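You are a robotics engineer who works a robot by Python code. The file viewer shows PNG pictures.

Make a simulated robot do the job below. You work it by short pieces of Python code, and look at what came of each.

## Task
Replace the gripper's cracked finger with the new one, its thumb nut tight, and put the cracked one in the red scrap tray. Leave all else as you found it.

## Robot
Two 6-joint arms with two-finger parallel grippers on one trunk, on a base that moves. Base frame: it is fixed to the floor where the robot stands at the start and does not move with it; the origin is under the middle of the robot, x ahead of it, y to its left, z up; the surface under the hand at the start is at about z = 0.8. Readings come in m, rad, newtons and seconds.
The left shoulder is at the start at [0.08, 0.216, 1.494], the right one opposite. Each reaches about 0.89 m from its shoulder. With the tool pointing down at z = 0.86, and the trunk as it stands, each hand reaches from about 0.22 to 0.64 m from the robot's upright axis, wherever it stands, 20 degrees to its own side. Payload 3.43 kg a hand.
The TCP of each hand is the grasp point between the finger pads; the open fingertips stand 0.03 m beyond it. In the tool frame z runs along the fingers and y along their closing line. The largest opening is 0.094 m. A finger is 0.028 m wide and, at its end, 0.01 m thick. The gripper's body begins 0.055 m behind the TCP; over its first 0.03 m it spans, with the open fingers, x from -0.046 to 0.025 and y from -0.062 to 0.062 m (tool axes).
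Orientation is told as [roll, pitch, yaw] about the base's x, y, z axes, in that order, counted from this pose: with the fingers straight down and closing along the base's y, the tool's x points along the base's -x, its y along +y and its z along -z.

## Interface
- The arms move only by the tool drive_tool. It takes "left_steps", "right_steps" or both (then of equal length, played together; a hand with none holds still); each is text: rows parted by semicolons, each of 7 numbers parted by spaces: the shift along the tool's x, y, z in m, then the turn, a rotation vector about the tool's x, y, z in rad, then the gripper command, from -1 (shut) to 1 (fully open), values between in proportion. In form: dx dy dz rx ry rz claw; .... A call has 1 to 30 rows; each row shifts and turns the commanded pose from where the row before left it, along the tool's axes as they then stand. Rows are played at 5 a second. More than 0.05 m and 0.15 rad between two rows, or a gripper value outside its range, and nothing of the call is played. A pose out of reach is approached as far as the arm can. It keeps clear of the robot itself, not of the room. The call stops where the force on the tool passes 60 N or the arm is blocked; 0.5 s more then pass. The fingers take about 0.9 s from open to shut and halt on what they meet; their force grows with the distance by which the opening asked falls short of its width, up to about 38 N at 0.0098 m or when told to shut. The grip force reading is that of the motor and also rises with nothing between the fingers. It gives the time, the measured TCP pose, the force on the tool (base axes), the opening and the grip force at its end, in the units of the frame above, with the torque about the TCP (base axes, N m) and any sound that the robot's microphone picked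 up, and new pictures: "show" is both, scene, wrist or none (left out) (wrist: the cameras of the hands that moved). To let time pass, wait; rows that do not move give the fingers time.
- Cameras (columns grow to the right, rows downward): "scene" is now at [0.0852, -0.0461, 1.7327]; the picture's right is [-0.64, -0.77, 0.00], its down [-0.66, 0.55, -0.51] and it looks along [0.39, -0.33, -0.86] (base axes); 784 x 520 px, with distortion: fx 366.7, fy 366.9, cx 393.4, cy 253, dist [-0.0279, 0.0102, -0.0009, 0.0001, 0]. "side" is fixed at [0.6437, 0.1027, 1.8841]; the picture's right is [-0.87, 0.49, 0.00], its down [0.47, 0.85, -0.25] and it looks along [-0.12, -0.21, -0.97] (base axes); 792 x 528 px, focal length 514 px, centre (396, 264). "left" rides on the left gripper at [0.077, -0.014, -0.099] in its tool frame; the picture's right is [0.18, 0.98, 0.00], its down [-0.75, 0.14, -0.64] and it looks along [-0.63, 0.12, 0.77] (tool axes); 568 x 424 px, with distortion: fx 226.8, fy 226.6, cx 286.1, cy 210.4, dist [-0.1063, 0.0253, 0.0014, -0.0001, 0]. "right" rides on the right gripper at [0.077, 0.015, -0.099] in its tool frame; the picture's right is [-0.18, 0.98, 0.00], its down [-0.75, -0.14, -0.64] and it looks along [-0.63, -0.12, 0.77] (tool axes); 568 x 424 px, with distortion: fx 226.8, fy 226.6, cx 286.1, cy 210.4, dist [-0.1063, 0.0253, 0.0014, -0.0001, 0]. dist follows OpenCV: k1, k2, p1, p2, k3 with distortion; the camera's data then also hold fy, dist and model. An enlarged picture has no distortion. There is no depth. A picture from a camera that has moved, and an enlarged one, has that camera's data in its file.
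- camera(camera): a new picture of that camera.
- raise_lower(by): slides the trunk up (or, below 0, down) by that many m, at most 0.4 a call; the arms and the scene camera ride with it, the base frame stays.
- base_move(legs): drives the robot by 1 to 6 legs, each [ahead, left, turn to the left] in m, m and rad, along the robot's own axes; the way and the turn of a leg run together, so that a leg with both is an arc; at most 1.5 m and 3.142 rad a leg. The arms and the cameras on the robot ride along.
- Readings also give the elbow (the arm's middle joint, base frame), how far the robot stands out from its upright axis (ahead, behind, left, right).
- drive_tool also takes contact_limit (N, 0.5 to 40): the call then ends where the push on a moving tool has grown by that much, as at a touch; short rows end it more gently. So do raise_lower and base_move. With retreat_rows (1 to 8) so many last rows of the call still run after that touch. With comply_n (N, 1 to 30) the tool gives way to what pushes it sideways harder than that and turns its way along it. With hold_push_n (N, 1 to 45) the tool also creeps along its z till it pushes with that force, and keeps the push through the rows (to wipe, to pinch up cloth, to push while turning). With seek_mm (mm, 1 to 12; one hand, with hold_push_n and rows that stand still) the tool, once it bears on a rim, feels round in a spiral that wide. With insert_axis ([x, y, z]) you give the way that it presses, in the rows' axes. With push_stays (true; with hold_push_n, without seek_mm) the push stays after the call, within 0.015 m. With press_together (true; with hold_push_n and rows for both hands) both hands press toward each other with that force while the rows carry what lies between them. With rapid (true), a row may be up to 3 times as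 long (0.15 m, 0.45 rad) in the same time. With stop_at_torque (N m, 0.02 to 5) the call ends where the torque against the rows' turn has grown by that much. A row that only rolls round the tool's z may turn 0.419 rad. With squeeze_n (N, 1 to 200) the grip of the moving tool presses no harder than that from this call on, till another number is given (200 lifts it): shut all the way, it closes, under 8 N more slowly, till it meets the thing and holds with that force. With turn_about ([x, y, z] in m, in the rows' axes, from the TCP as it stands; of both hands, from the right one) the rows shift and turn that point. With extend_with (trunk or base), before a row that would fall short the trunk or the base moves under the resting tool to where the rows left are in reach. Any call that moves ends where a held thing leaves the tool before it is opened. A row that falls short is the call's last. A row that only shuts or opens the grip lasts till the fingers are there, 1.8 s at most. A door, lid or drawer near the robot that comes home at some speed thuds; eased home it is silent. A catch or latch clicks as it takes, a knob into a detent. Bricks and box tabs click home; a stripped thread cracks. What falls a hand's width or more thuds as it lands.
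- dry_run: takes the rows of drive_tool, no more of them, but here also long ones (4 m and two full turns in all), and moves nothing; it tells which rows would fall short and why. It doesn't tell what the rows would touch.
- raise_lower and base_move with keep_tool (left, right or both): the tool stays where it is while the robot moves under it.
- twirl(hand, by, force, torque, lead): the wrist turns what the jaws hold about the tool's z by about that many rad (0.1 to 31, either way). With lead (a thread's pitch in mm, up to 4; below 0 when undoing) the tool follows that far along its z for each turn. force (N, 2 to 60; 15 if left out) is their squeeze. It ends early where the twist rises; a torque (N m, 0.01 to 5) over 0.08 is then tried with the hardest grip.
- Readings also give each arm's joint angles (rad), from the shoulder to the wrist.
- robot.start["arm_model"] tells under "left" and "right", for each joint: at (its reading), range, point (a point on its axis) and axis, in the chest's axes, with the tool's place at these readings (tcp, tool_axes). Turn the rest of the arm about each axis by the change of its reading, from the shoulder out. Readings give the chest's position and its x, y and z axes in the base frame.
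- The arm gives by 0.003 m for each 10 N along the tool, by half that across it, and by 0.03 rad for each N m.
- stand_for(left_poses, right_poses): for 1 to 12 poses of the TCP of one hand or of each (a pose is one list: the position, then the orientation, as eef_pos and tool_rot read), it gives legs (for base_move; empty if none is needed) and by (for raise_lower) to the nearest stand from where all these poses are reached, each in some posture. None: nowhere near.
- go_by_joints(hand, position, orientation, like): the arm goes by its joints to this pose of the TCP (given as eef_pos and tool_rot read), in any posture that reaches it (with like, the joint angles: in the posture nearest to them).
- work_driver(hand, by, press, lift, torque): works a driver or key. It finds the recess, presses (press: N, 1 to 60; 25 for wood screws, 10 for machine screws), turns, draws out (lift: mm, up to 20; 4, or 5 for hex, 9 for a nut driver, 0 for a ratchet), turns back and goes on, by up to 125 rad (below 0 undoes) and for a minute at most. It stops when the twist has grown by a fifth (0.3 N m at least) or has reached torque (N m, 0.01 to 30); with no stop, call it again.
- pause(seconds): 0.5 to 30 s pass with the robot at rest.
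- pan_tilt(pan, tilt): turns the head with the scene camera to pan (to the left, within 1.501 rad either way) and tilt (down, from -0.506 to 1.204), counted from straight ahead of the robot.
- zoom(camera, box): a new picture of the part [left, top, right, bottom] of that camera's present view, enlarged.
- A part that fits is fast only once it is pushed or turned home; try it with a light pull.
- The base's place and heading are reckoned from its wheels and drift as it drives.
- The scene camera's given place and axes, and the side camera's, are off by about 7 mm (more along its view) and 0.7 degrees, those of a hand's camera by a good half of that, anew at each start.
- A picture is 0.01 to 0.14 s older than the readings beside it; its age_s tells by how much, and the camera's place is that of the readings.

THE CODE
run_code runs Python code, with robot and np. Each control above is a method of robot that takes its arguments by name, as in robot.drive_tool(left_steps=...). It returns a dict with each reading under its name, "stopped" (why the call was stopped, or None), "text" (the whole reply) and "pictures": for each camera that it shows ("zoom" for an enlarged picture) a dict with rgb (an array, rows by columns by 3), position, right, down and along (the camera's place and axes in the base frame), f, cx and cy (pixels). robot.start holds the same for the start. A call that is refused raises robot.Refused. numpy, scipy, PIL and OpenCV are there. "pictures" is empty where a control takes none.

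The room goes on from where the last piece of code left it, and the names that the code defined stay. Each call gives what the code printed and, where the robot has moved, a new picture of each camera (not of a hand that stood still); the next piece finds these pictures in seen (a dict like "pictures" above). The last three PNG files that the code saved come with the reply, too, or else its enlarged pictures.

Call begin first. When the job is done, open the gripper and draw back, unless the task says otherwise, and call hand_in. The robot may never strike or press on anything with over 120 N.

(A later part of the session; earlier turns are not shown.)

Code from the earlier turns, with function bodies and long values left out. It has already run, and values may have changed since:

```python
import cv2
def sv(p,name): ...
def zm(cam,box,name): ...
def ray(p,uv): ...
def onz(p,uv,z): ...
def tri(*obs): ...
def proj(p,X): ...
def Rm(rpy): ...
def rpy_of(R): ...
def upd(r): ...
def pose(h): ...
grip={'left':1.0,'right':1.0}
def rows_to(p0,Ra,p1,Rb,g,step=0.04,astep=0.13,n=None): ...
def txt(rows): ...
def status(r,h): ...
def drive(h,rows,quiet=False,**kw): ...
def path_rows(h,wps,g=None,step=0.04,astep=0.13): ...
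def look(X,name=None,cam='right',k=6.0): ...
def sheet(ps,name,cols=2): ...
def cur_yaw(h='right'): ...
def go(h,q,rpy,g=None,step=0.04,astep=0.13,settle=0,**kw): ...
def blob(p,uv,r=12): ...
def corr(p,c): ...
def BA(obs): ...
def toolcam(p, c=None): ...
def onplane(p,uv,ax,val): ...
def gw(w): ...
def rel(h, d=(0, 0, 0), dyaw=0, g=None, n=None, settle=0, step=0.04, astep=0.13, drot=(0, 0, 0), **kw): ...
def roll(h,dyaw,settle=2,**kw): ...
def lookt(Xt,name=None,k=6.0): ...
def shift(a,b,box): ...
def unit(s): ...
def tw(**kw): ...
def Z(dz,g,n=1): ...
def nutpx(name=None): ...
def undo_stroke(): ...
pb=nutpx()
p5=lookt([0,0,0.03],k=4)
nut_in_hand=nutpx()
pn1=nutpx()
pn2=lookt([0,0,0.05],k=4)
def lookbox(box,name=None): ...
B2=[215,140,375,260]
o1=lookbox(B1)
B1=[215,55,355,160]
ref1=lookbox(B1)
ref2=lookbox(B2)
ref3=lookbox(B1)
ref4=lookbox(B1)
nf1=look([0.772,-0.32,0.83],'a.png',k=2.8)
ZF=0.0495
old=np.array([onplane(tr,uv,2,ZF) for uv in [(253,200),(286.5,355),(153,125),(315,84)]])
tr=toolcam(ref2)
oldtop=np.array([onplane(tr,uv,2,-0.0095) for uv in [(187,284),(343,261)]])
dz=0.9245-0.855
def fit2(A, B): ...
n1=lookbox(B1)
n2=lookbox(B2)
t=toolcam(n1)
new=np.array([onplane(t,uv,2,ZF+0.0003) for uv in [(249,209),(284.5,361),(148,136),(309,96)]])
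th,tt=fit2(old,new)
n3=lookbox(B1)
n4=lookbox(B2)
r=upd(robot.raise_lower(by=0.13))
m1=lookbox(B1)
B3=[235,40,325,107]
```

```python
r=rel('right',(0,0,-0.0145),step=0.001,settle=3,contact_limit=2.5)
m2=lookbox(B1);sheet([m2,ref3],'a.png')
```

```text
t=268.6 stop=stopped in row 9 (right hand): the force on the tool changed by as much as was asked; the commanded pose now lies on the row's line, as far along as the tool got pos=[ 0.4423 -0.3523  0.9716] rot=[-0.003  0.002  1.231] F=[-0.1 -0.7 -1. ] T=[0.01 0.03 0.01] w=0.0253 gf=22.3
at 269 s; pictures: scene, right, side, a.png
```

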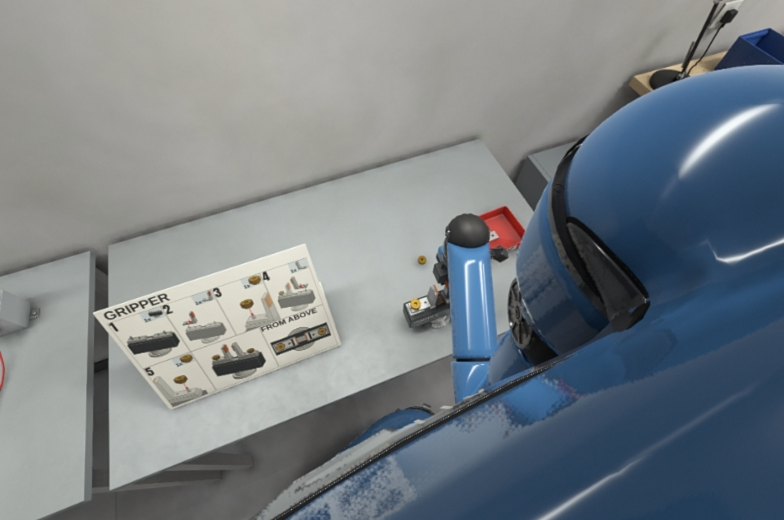

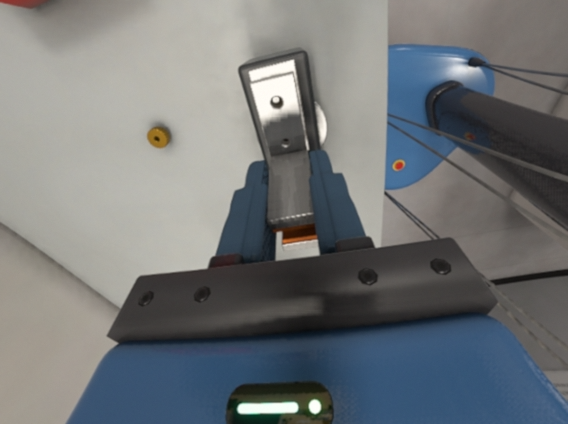

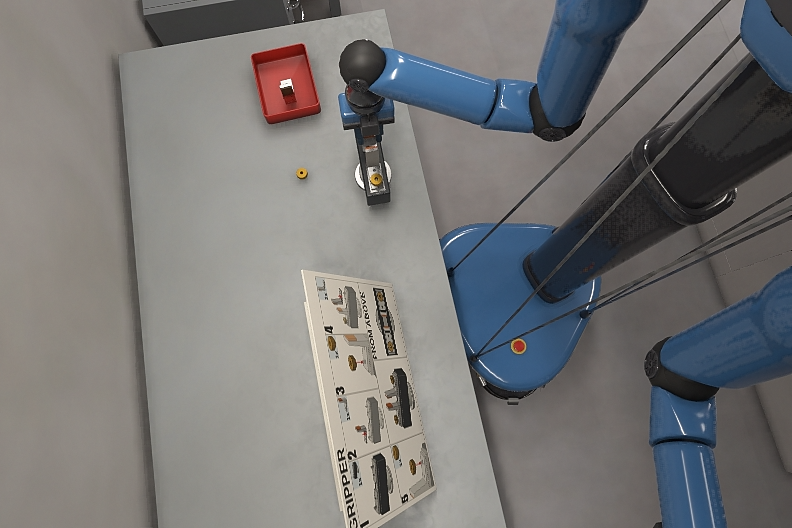

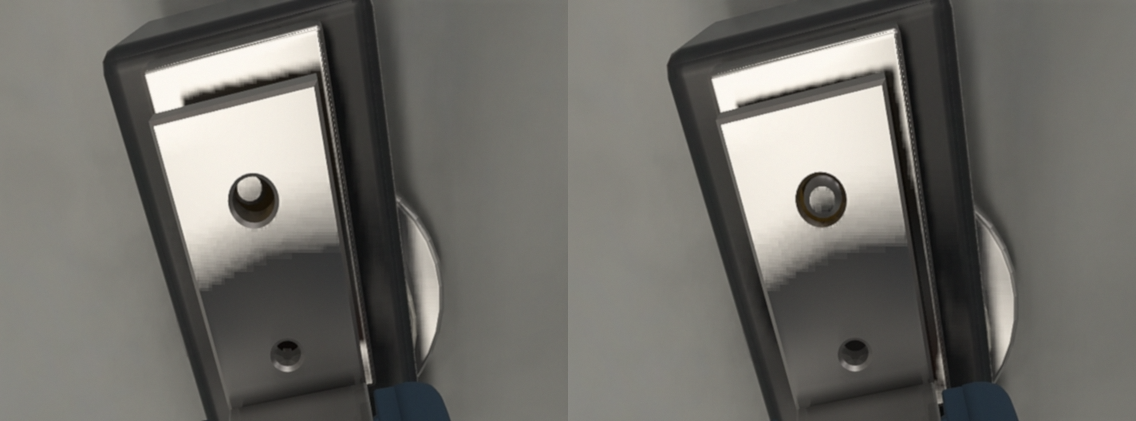

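```python
def big(p,c,r=45,s=5):
    im=p['rgb'][c[1]-r:c[1]+r,c[0]-r:c[0]+r];return cv2.resize(im,None,fx=s,fy=s,interpolation=cv2.INTER_CUBIC)
t=toolcam(m2)
sb=blob(m2,(249,189),r=18);print(sb)
for zs in (0.9133,0.915): print('stud',onplane(t,sb,2,0.9712-zs))
print('hole',onplane(t,(253,200.5),2,ZF),onplane(t,(286,355),2,ZF))
print('jaw corners now',[onplane(t,uv,2,0.9712-0.8985) for uv in [(146,73),(319,27)]])
print('ref3',[onplane(t,uv,2,0.9620-0.8985) for uv in [(144,78),(328,29)]],onplane(t,(253,199),2,0.962-0.9133))
print('ref1',[onplane(t,uv,2,0.9540-0.8985) for uv in [(134,87),(327,37)]],onplane(t,(248,214),2,0.954-0.9133))
print('ref4',[onplane(t,uv,2,0.9773-0.8985) for uv in [(149,62),(319,16)]])
sheet([big(m2,(253,200)),big(ref3,(253,200)),big(ref4,(253,200)),big(m1,(253,200))],'a.png')
```

```text
(np.float64(249.1267605633803), np.float64(187.841046277666))
stud [ 0.0411 -0.0017  0.0579]
stud [ 0.0415 -0.0016  0.0562]
hole [ 0.041  -0.0008  0.0495] [ 0.0152 -0.0008  0.0495]
jaw corners now [array([ 0.0588, -0.0159,  0.0727]), array([0.0593, 0.0138, 0.0727])]
ref3 [array([ 0.059 , -0.015 ,  0.0635]), array([0.0595, 0.015 , 0.0635])] [ 0.0414 -0.0007  0.0487]
ref1 [array([ 0.0589, -0.0155,  0.0555]), array([0.0592, 0.0144, 0.0555])] [ 0.0412 -0.0013  0.0407]
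ref4 [array([ 0.0598, -0.0159,  0.0788]), array([0.0603, 0.0142, 0.0788])]
at 269 s; pictures: a.png
```

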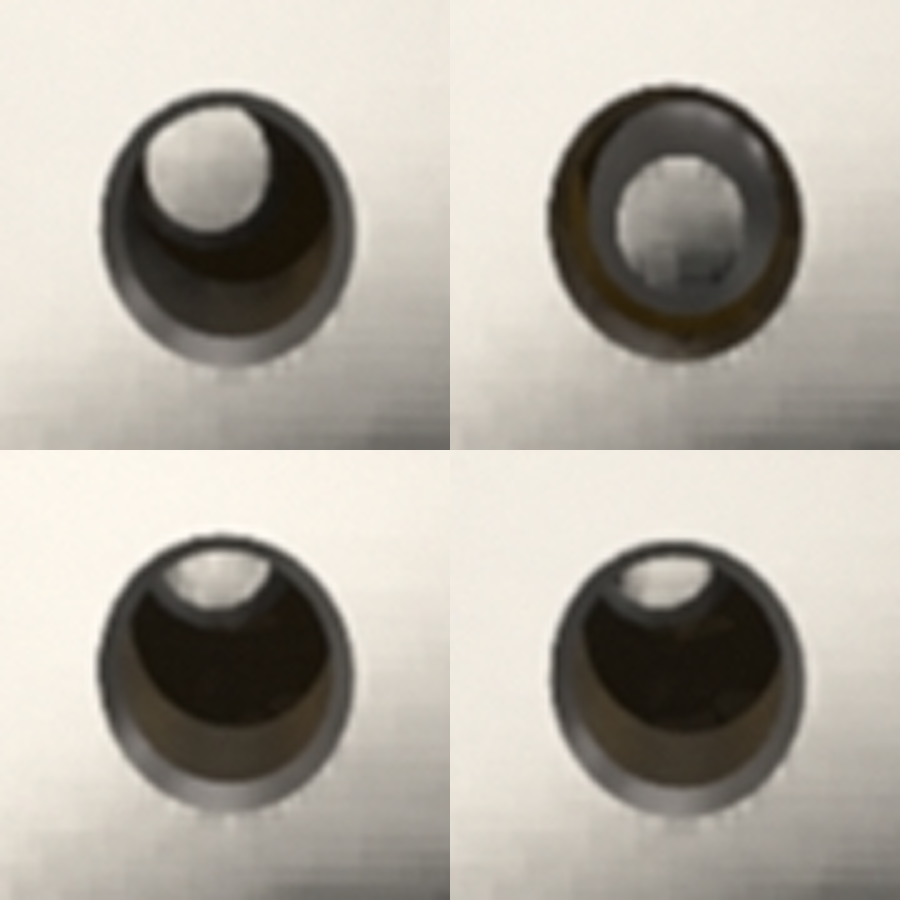

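```python
drive('right',[[0.0002,-0.0009,0,0,0,0,-1]]+Z(0,-1,3))
m3=lookbox(B1)
sb=blob(m3,(252,189),r=18);print('stud',onplane(t,sb,2,0.0570))
r=rel('right',(0,0,-0.009),step=0.0007,settle=3,contact_limit=3)
m4=lookbox(B1);sheet([m3,m4,ref3,ref1],'a.png')
```

```text
t=269.5 stop=None pos=[ 0.4425 -0.3525  0.9716] rot=[-0.005  0.002  1.231] F=[ 0.7  0.4 -1. ] T=[ 0.03  0.01 -0.01] w=0.0253 gf=22.5
stud [ 0.0413 -0.0015  0.057 ]
t=272.9 stop=None pos=[ 0.4431 -0.3526  0.9622] rot=[-0.005  0.004  1.233] F=[-0.4 -1.4 -0.5] T=[-0.03 -0.03  0.02] w=0.0253 gf=22.4
at 273 s; pictures: scene, right, side, a.png
```

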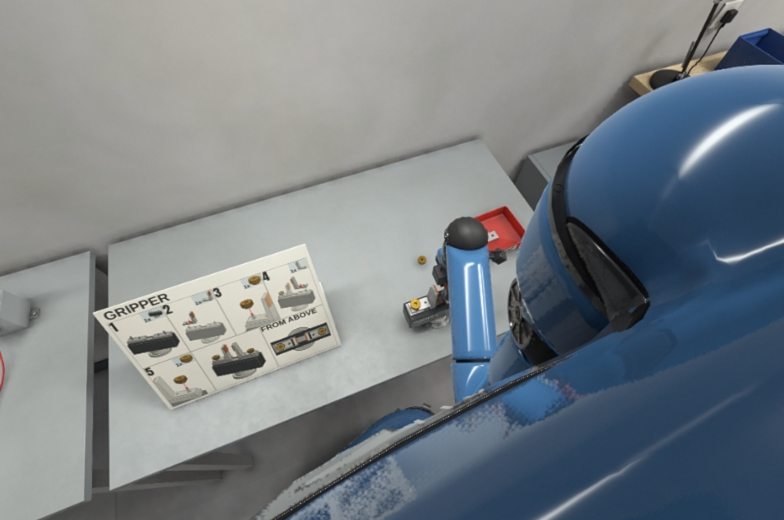

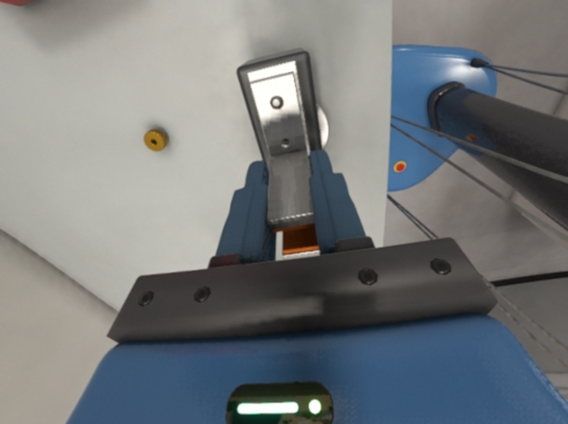

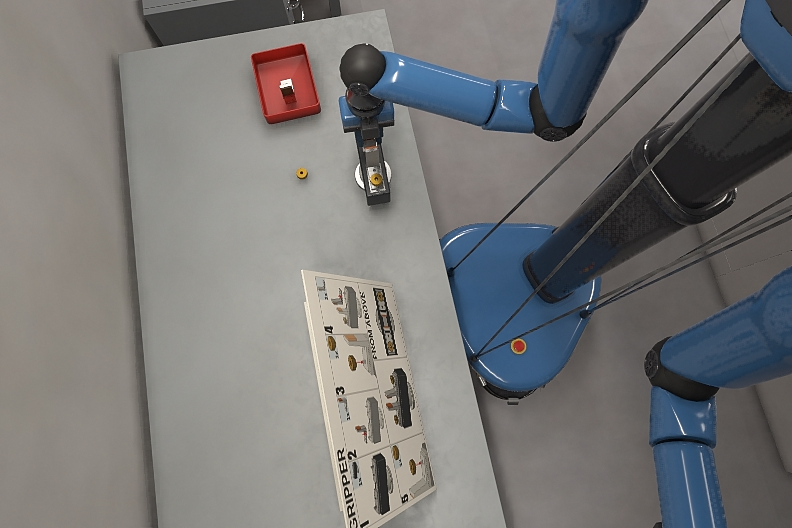

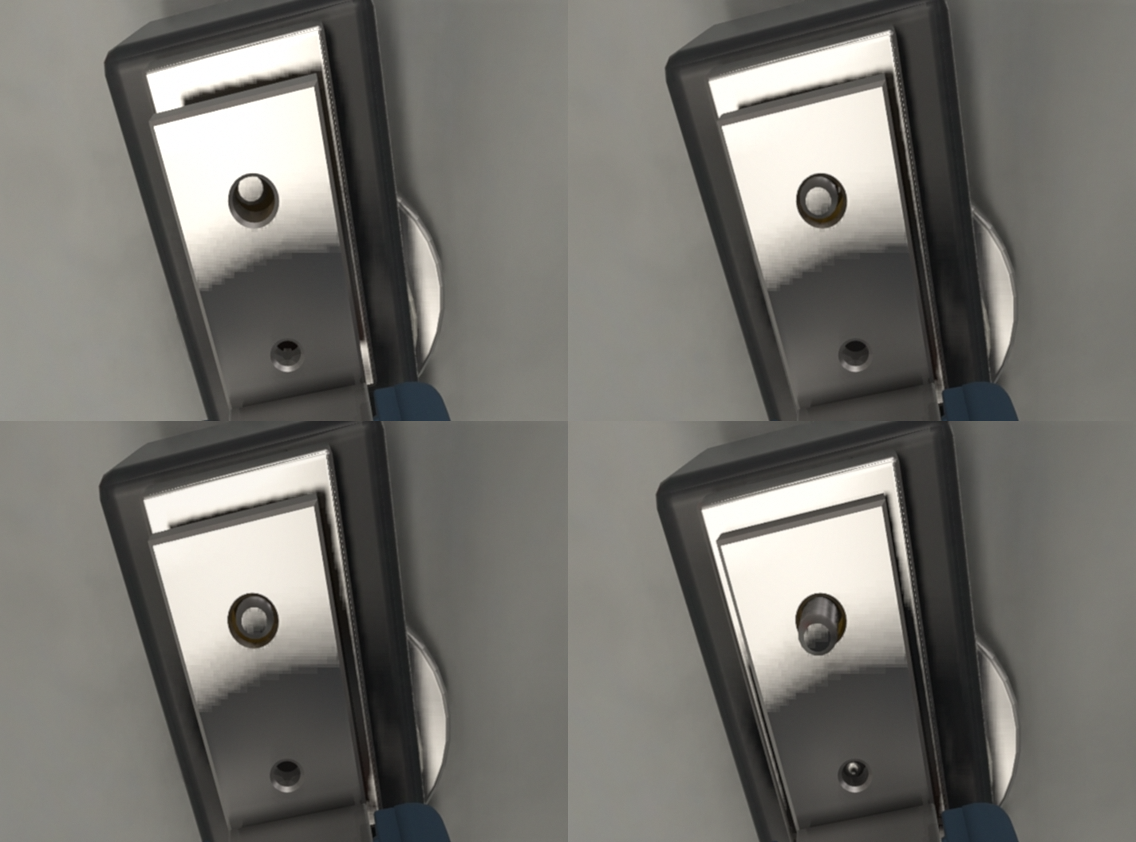

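```python
drive('right',[[0,-0.0003,0,0,0,0,-1]]+Z(0,-1,1))
r=rel('right',(0,0,-0.0105),step=0.0006,settle=2,contact_limit=3)
r=upd(robot.pause(seconds=0.6));status(r,'right');print(r['right_mean force'])
m5=lookbox(B1);sheet([m5,ref1],'a.png')
```

```text
t=273.4 stop=None pos=[ 0.4431 -0.3526  0.9622] rot=[-0.005  0.004  1.233] F=[ 0.5 -1.6  0.1] T=[-0.04  0.01  0.03] w=0.0253 gf=22.5
t=277.4 stop=stopped in row 18 (right hand): the force on the tool changed by as much as was asked; the commanded pose now lies on the row's line, as far along as the tool got pos=[ 0.4441 -0.3536  0.954 ] rot=[-0.003  0.002  1.231] F=[0.1 0.7 1.1] T=[ 0.01  0.04 -0.01] w=0.0253 gf=22.8
t=278.1 stop=None pos=[ 0.444  -0.3536  0.954 ] rot=[-0.003  0.002  1.231] F=[-0.7 -0.8  0.7] T=[-0.01  0.02 -0.02] w=0.0253 gf=22.4
[-0.03, -0.2, 0.94]
at 278 s; pictures: scene, right, side, a.png
```

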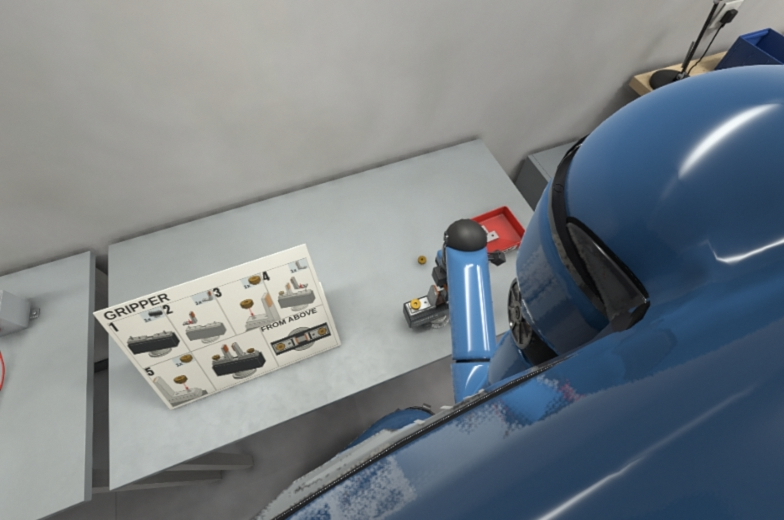

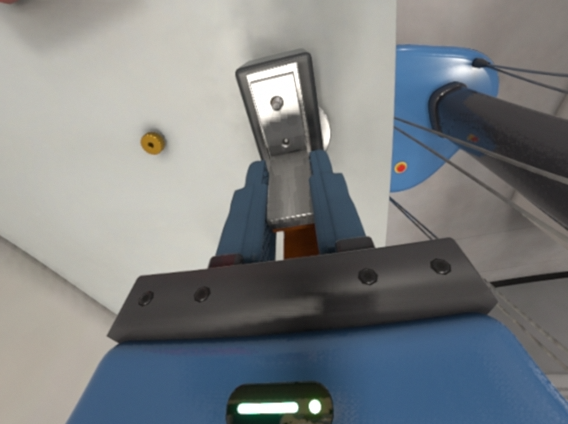

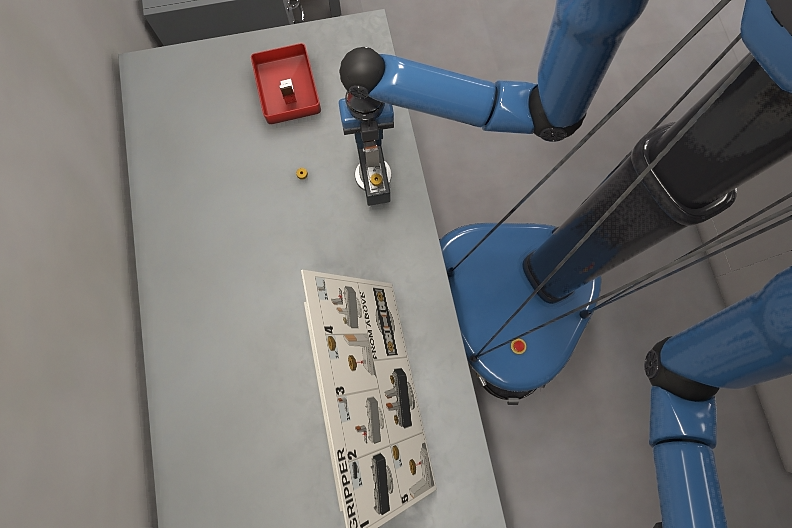

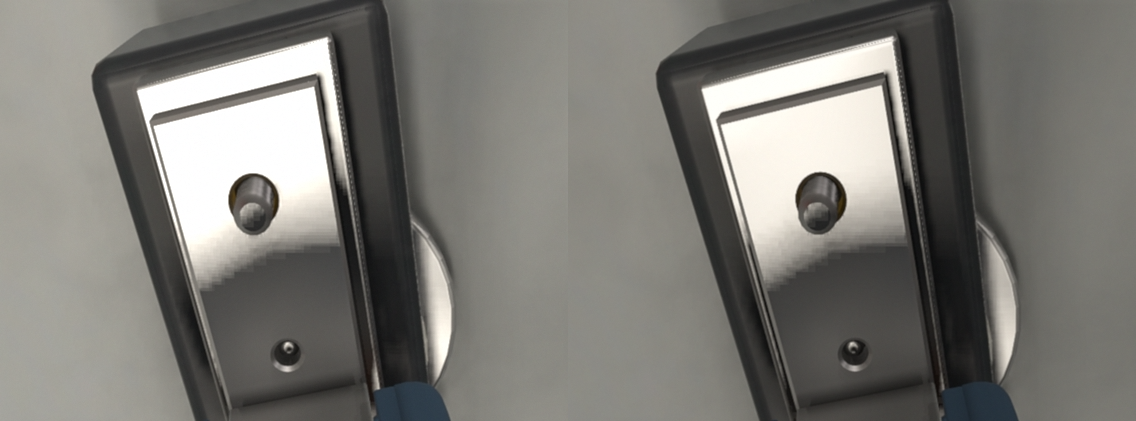

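```python
rel('right',g=gw(0.04),settle=3)
m6=lookbox(B1)
rel('right',(0,0,0.056),step=0.01,settle=1)
go('right',[0.5908,-0.4113,1.005],[0,0,1.231],step=0.03)
rel('right',(0,0,-0.10),step=0.03,settle=2)
go('right',[0.5905,-0.411,0.8603],[0,0,1.231],step=0.012,settle=3,g=gw(0.036))
upd(robot.pause(seconds=0.6))
q1=lookt([0,0,0.05],k=4);sheet([q1,pn2,m6,o1],'a.png')
s7=zm('side',[335,105,415,210],'b.png');unit(s7)
```

```text
t=279.2 stop=None pos=[ 0.4441 -0.3535  0.9537] rot=[-0.003  0.002  1.231] F=[ 0.3 -0.1  0. ] T=[0.   0.03 0.03] w=0.0394 gf=0.0
t=280.8 stop=None pos=[ 0.4437 -0.3511  1.0099] rot=[-0.003  0.002  1.231] F=[0.  0.1 0.6] T=[0.02 0.02 0.  ] w=0.0394 gf=0.0
t=282.6 stop=None pos=[ 0.5903 -0.412   1.0065] rot=[-0.003  0.002  1.231] F=[ 0.8 -1.3  0. ] T=[0.03 0.01 0.03] w=0.0394 gf=0.0
t=284.0 stop=None pos=[ 0.5889 -0.4115  0.9054] rot=[-0.003  0.002  1.231] F=[-0.2  0.4  1.1] T=[-0.03  0.01  0.  ] w=0.0394 gf=0.0
t=285.7 stop=None pos=[ 0.5923 -0.4102  0.8602] rot=[0.001 0.004 1.23 ] F=[-0.6 -0.2  0.4] T=[0.02 0.04 0.02] w=0.0375 gf=0.0
unit shift px [0.9328 0.2419] [ 0.4382 -0.0511] edge None
at 286 s; pictures: scene, right, side, a.png, b.png
```

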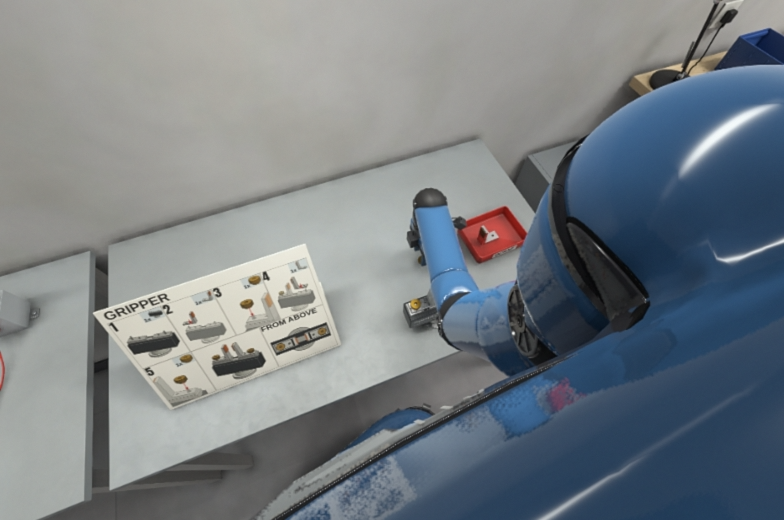

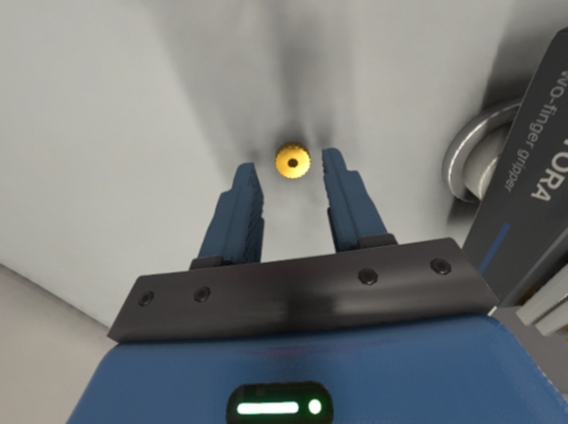

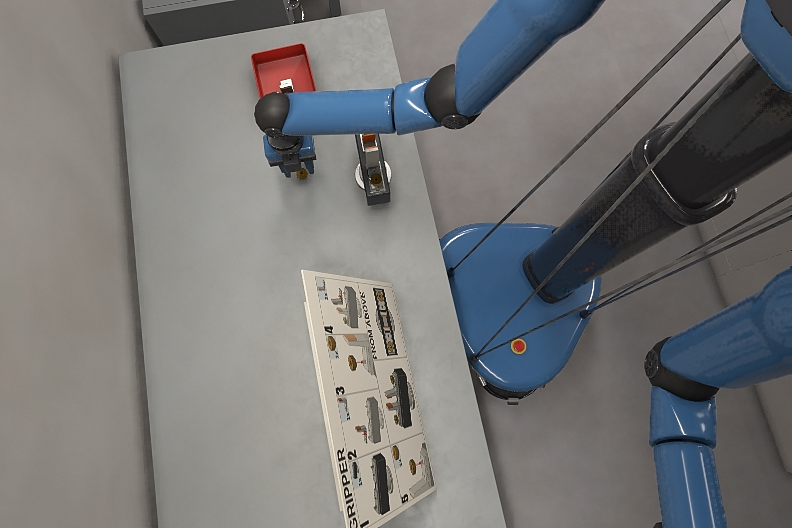

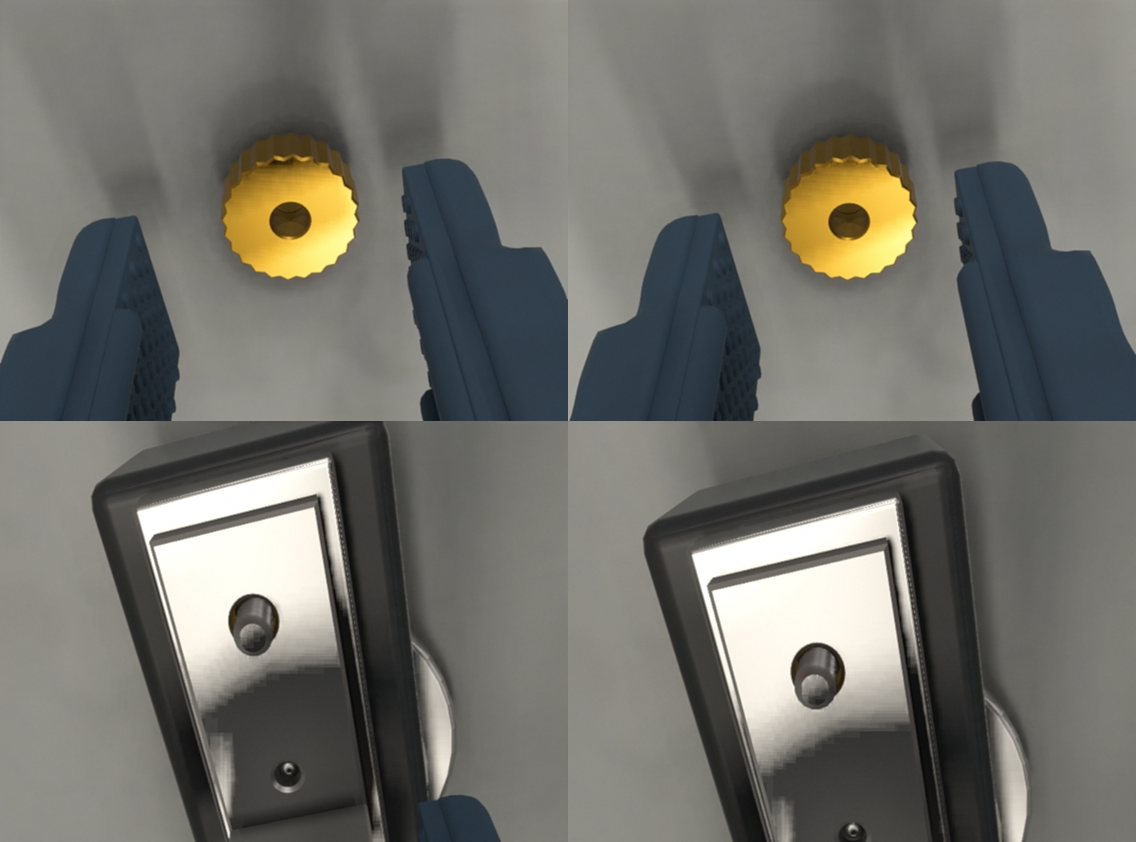

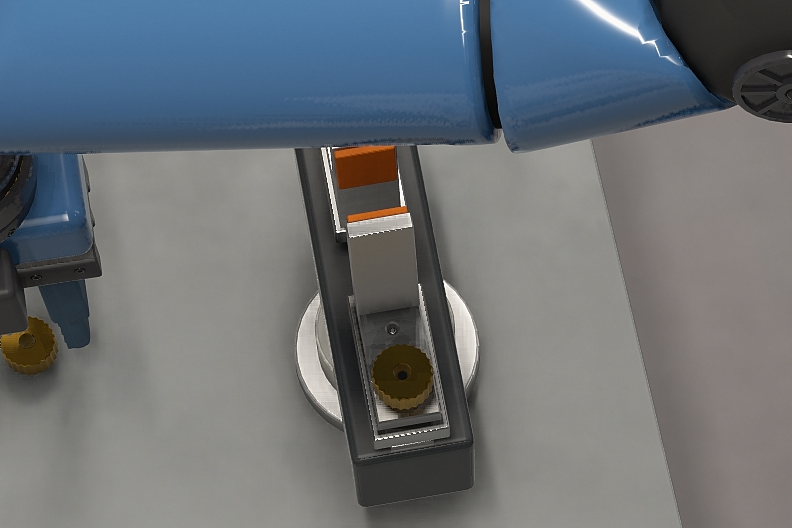

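```python
drive('right',[[0,0.0016,0,0,0,0,grip['right']]]+Z(0,grip['right'],1))
rel('right',(0,0,-0.0285),step=0.004,settle=3,contact_limit=3)
upd(robot.pause(seconds=0.5))
q2=nutpx();sheet([q2,pn1],'a.png')
print(proj(toolcam(q2),[-0.0007,-0.0006,0.0205]),proj(toolcam(q2),[-0.0007,-0.0006,0.0215]))
```

```text
t=287.3 stop=None pos=[ 0.5914 -0.4114  0.8595] rot=[-0.003 -0.005  1.23 ] F=[ 0.2 -0.2  0.1] T=[0.04 0.03 0.02] w=0.0507 gf=0.0
t=289.7 stop=None pos=[ 0.5901 -0.4125  0.8326] rot=[-0.003 -0.005  1.23 ] F=[-0.1  0.4 -0.8] T=[-0.03  0.02 -0.01] w=0.0361 gf=0.0
[279.6722 216.5884] [279.5378 213.0297]
at 290 s; pictures: scene, right, side, a.png
```

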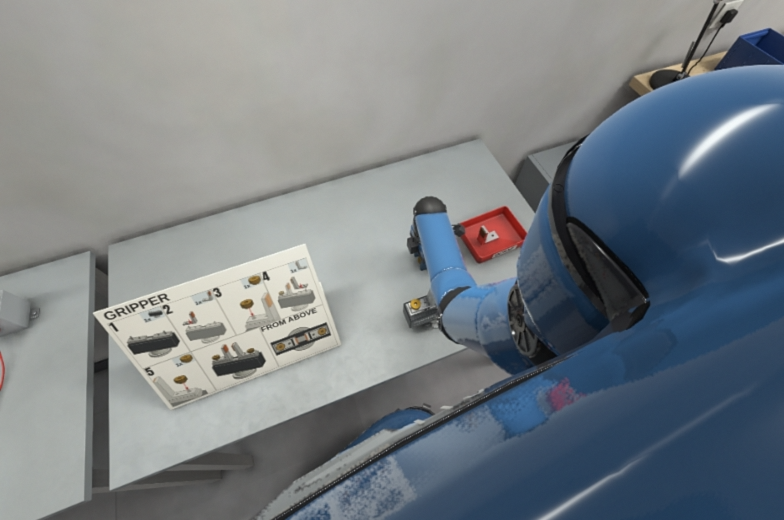

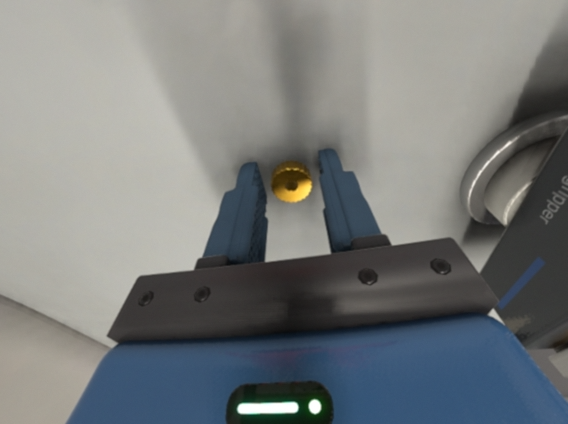

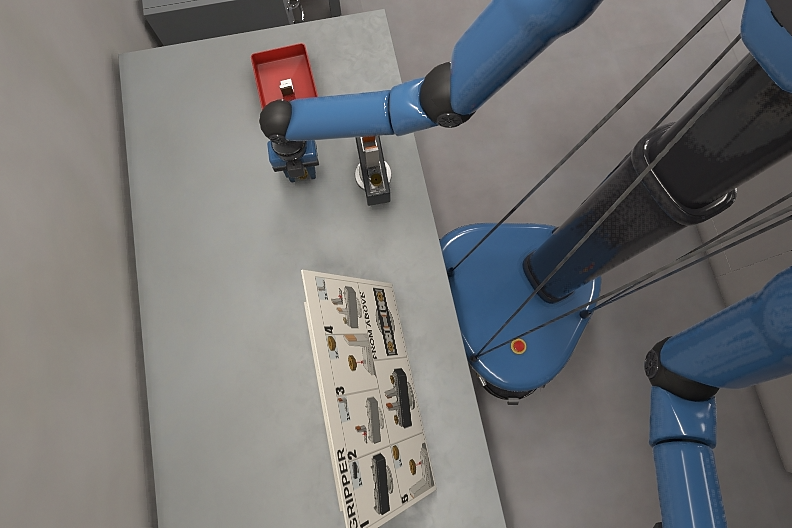

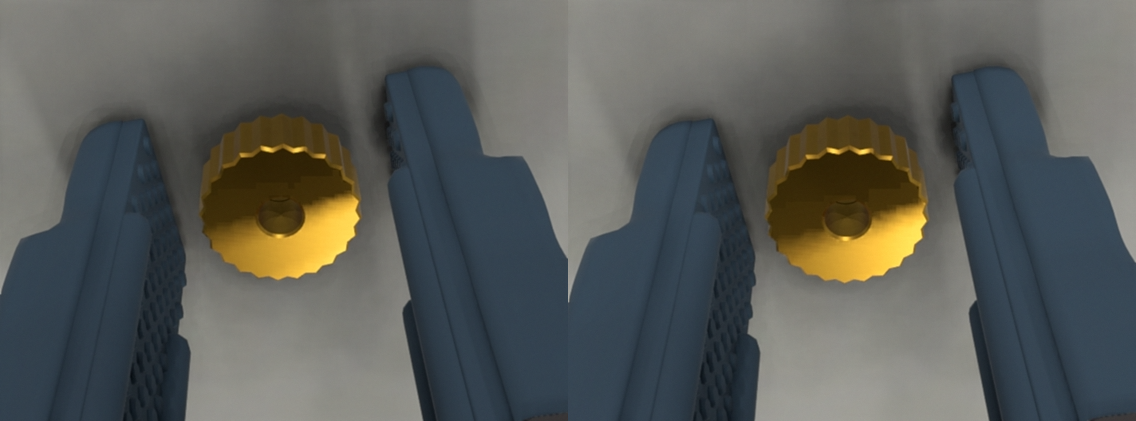

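```python
rel('right',g=-1,settle=5,squeeze_n=20)
rel('right',(0,0,0.03),step=0.01)
q3=nutpx()
go('right',[0.59,-0.412,1.005],[0,0,1.226],step=0.035)
go('right',[0.4308,-0.392,1.005],[0,0,1.226],step=0.025,settle=2)
rel('right',(0,0,-0.035),step=0.012,settle=3)
W4=[]
upd(robot.pause(seconds=0.6))
q4=lookt([0,0,0.045],k=4)
sheet([q3,q4,p5,nut_in_hand],'a.png')
```

```text
t=292.6 stop=None pos=[ 0.5908 -0.4097  0.8302] rot=[-0.001 -0.005  1.23 ] F=[0.3 0.  0.8] T=[0.01 0.02 0.06] w=0.0234 gf=18.4
t=293.5 stop=None pos=[ 0.5907 -0.4111  0.8613] rot=[-0.003 -0.005  1.23 ] F=[-0.5  1.2 -0.5] T=[-0.02 -0.01  0.02] w=0.0234 gf=17.9
t=295.1 stop=None pos=[ 0.5918 -0.4126  1.0037] rot=[0.005 0.002 1.231] F=[ 0.9 -0.1 -1.1] T=[ 0.   -0.01  0.01] w=0.0234 gf=18.2
t=297.3 stop=None pos=[ 0.4286 -0.3915  1.0052] rot=[0.001 0.001 1.223] F=[ 0.6 -0.4 -0.3] T=[0.   0.   0.02] w=0.0234 gf=18.0
t=298.6 stop=None pos=[ 0.4287 -0.3894  0.9702] rot=[-0.001  0.001  1.223] F=[ 0.8 -0.7 -0.3] T=[-0.04  0.02 -0.01] w=0.0234 gf=18.0
at 299 s; pictures: scene, right, side, a.png
```

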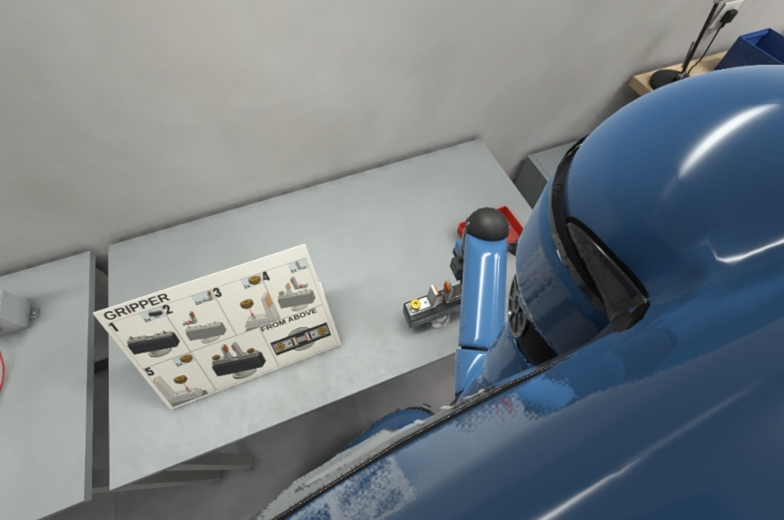

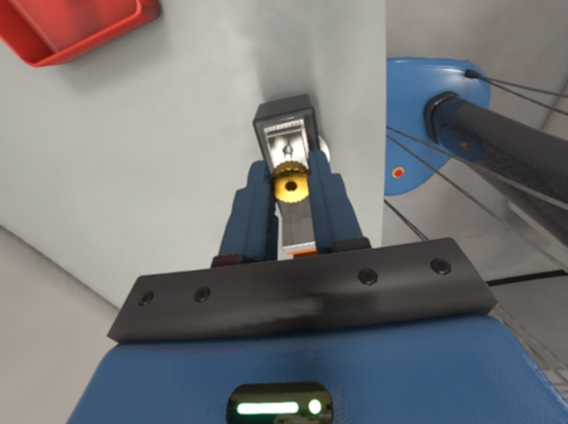

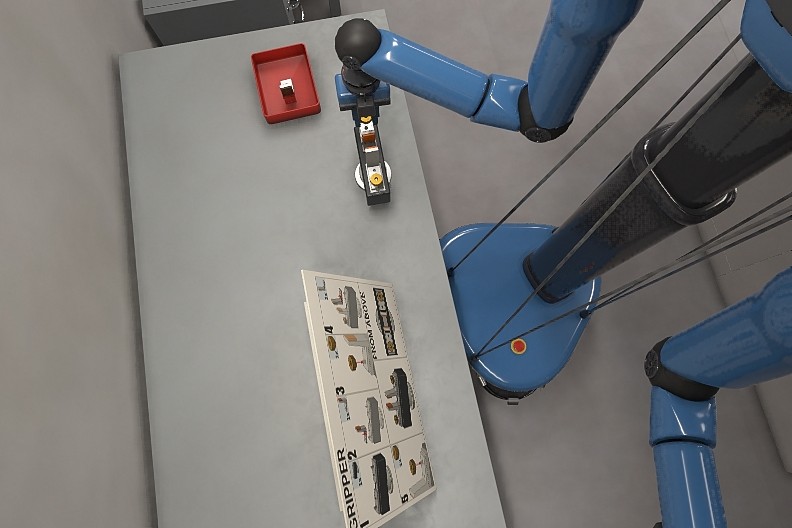

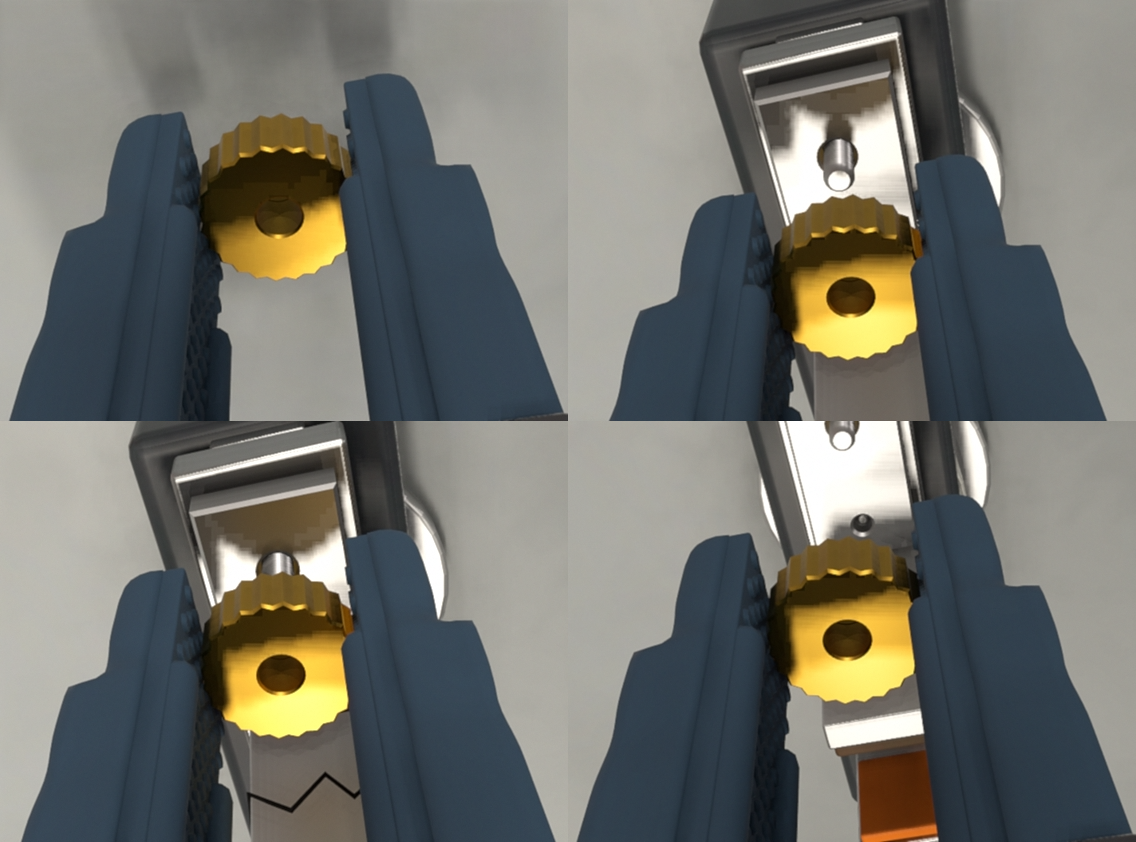

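```python
def views(yaws,Xt=[0,0,0.045]):
    out=[]
    for y in yaws:
        if abs(y-cur_yaw())>0.05: roll('right',y-cur_yaw(),settle=3)
        upd(robot.pause(seconds=0.5));out.append(lookt(Xt,k=4))
    return out
t=toolcam(q4);s=onplane(t,blob(q4,(271,180),r=16),2,0.9702-0.9145);print(s)
drive('right',[[s[0]+0.0007,s[1]+0.0007,0,0,0,0,-1]]+Z(0,-1,2))
W4=views([-1.916,-0.345,1.226]);sheet(W4,'a.png')
print(np.mean([p['R'][:,2] for p in W4],0),np.mean([p['tcp'] for p in W4],0))
```

```text
[ 0.0014 -0.0018  0.0557]
t=299.9 stop=None pos=[ 0.4302 -0.3941  0.9705] rot=[-0.001  0.001  1.223] F=[ 0.5 -0.1 -0.5] T=[-0.05 -0.04 -0.01] w=0.0234 gf=18.4
t=303.5 stop=None pos=[ 0.4286 -0.394   0.9699] rot=[ 0.    -0.002 -1.915] F=[ 0.4 -0.4 -0.8] T=[ 0.   -0.03  0.01] w=0.0234 gf=17.5
t=306.1 stop=None pos=[ 0.4286 -0.3943  0.9696] rot=[ 0.003  0.001 -0.35 ] F=[-0.3  0.3  0. ] T=[-0.03  0.03 -0.01] w=0.0234 gf=18.2
t=308.7 stop=None pos=[ 0.4286 -0.3945  0.9698] rot=[-0.002  0.     1.23 ] F=[ 0.2 -0.2 -1.1] T=[0.01 0.02 0.04] w=0.0234 gf=18.1
[ 0.0008  0.0022 -1.    ] [ 0.4286 -0.3943  0.9698]
at 309 s; pictures: scene, side, a.png
```

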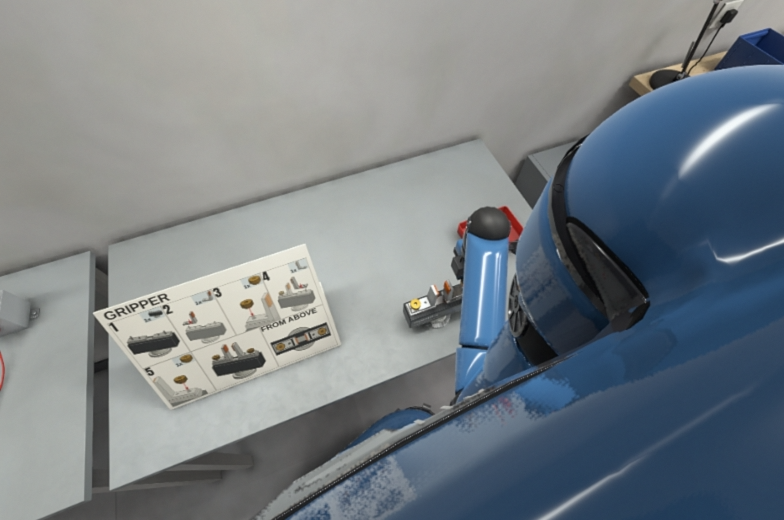

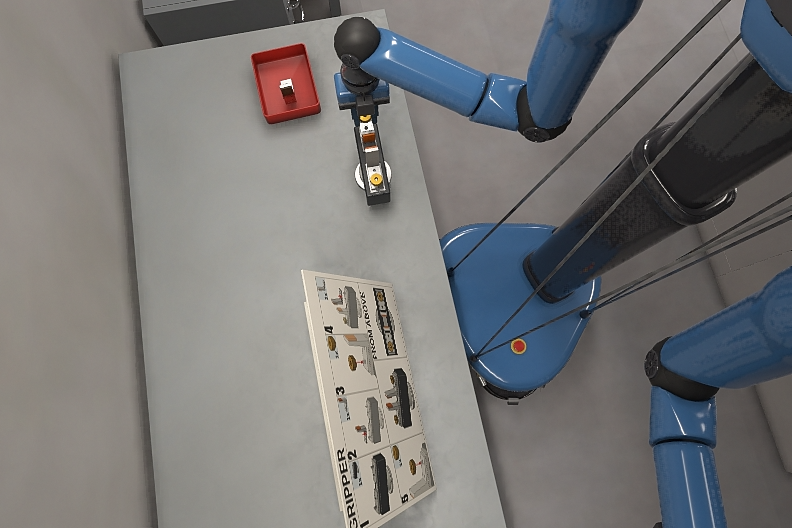

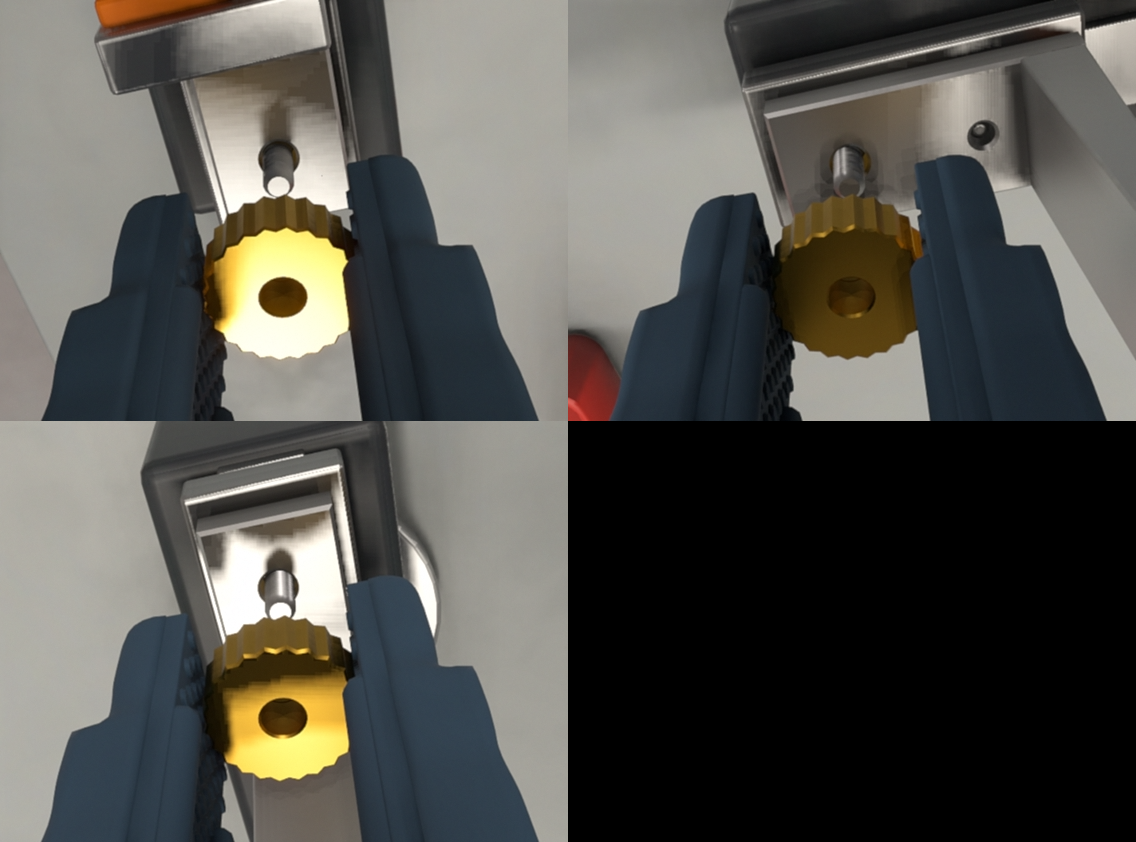

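```python
uvs=[(278.5,185.5),(281,187),(280,190.5)]
m=onplane(toolcam(W4[0]),(279.25,188),0,-0.0007);print('axis pt',m, 'stud top z',0.9698-m[2])
T=np.array([onplane(toolcam(p),uv,2,m[2]) for p,uv in zip(W4,uvs)])
offs=np.array([p['R']@(t-m) for p,t in zip(W4,T)]);print(offs)
rel('right',np.r_[offs.mean(0)[:2],-0.013],step=0.003,settle=3)
q5=lookt([0,0,0.03],k=4)
r=rel('right',(0,0,-0.018),step=0.0007,settle=2,contact_limit=2.5)
r=upd(robot.pause(seconds=0.6));status(r,'right');print(r['right_mean force'])
q6=nutpx();sheet([q5,p5,q6,pb],'a.png')
```

```text
axis pt [-0.0007 -0.0006  0.0576] stud top z 0.9122129416276844
[[ 0.0001  0.0005  0.    ]
 [-0.      0.0004  0.    ]
 [ 0.0001  0.0005  0.    ]]
t=310.9 stop=None pos=[ 0.4304 -0.3938  0.9571] rot=[-0.002 -0.003  1.227] F=[ 0.1  0.8 -1.3] T=[-0.02 -0.01 -0.03] w=0.0234 gf=18.1
t=316.3 stop=stopped in row 24 (right hand): the force on the tool changed by as much as was asked; the commanded pose now lies on the row's line, as far along as the tool got pos=[ 0.4297 -0.3925  0.9426] rot=[-0.001 -0.003  1.227] F=[-0.3  0.1 -0.1] T=[-0.03  0.03  0.02] w=0.0234 gf=17.8
t=316.9 stop=None pos=[ 0.4297 -0.3925  0.9426] rot=[-0.001 -0.003  1.227] F=[-0.5  0.3  0.7] T=[0.05 0.03 0.04] w=0.0234 gf=17.9
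[-0.6, -0.23, 0.6]
at 317 s; pictures: scene, right, side, a.png
```

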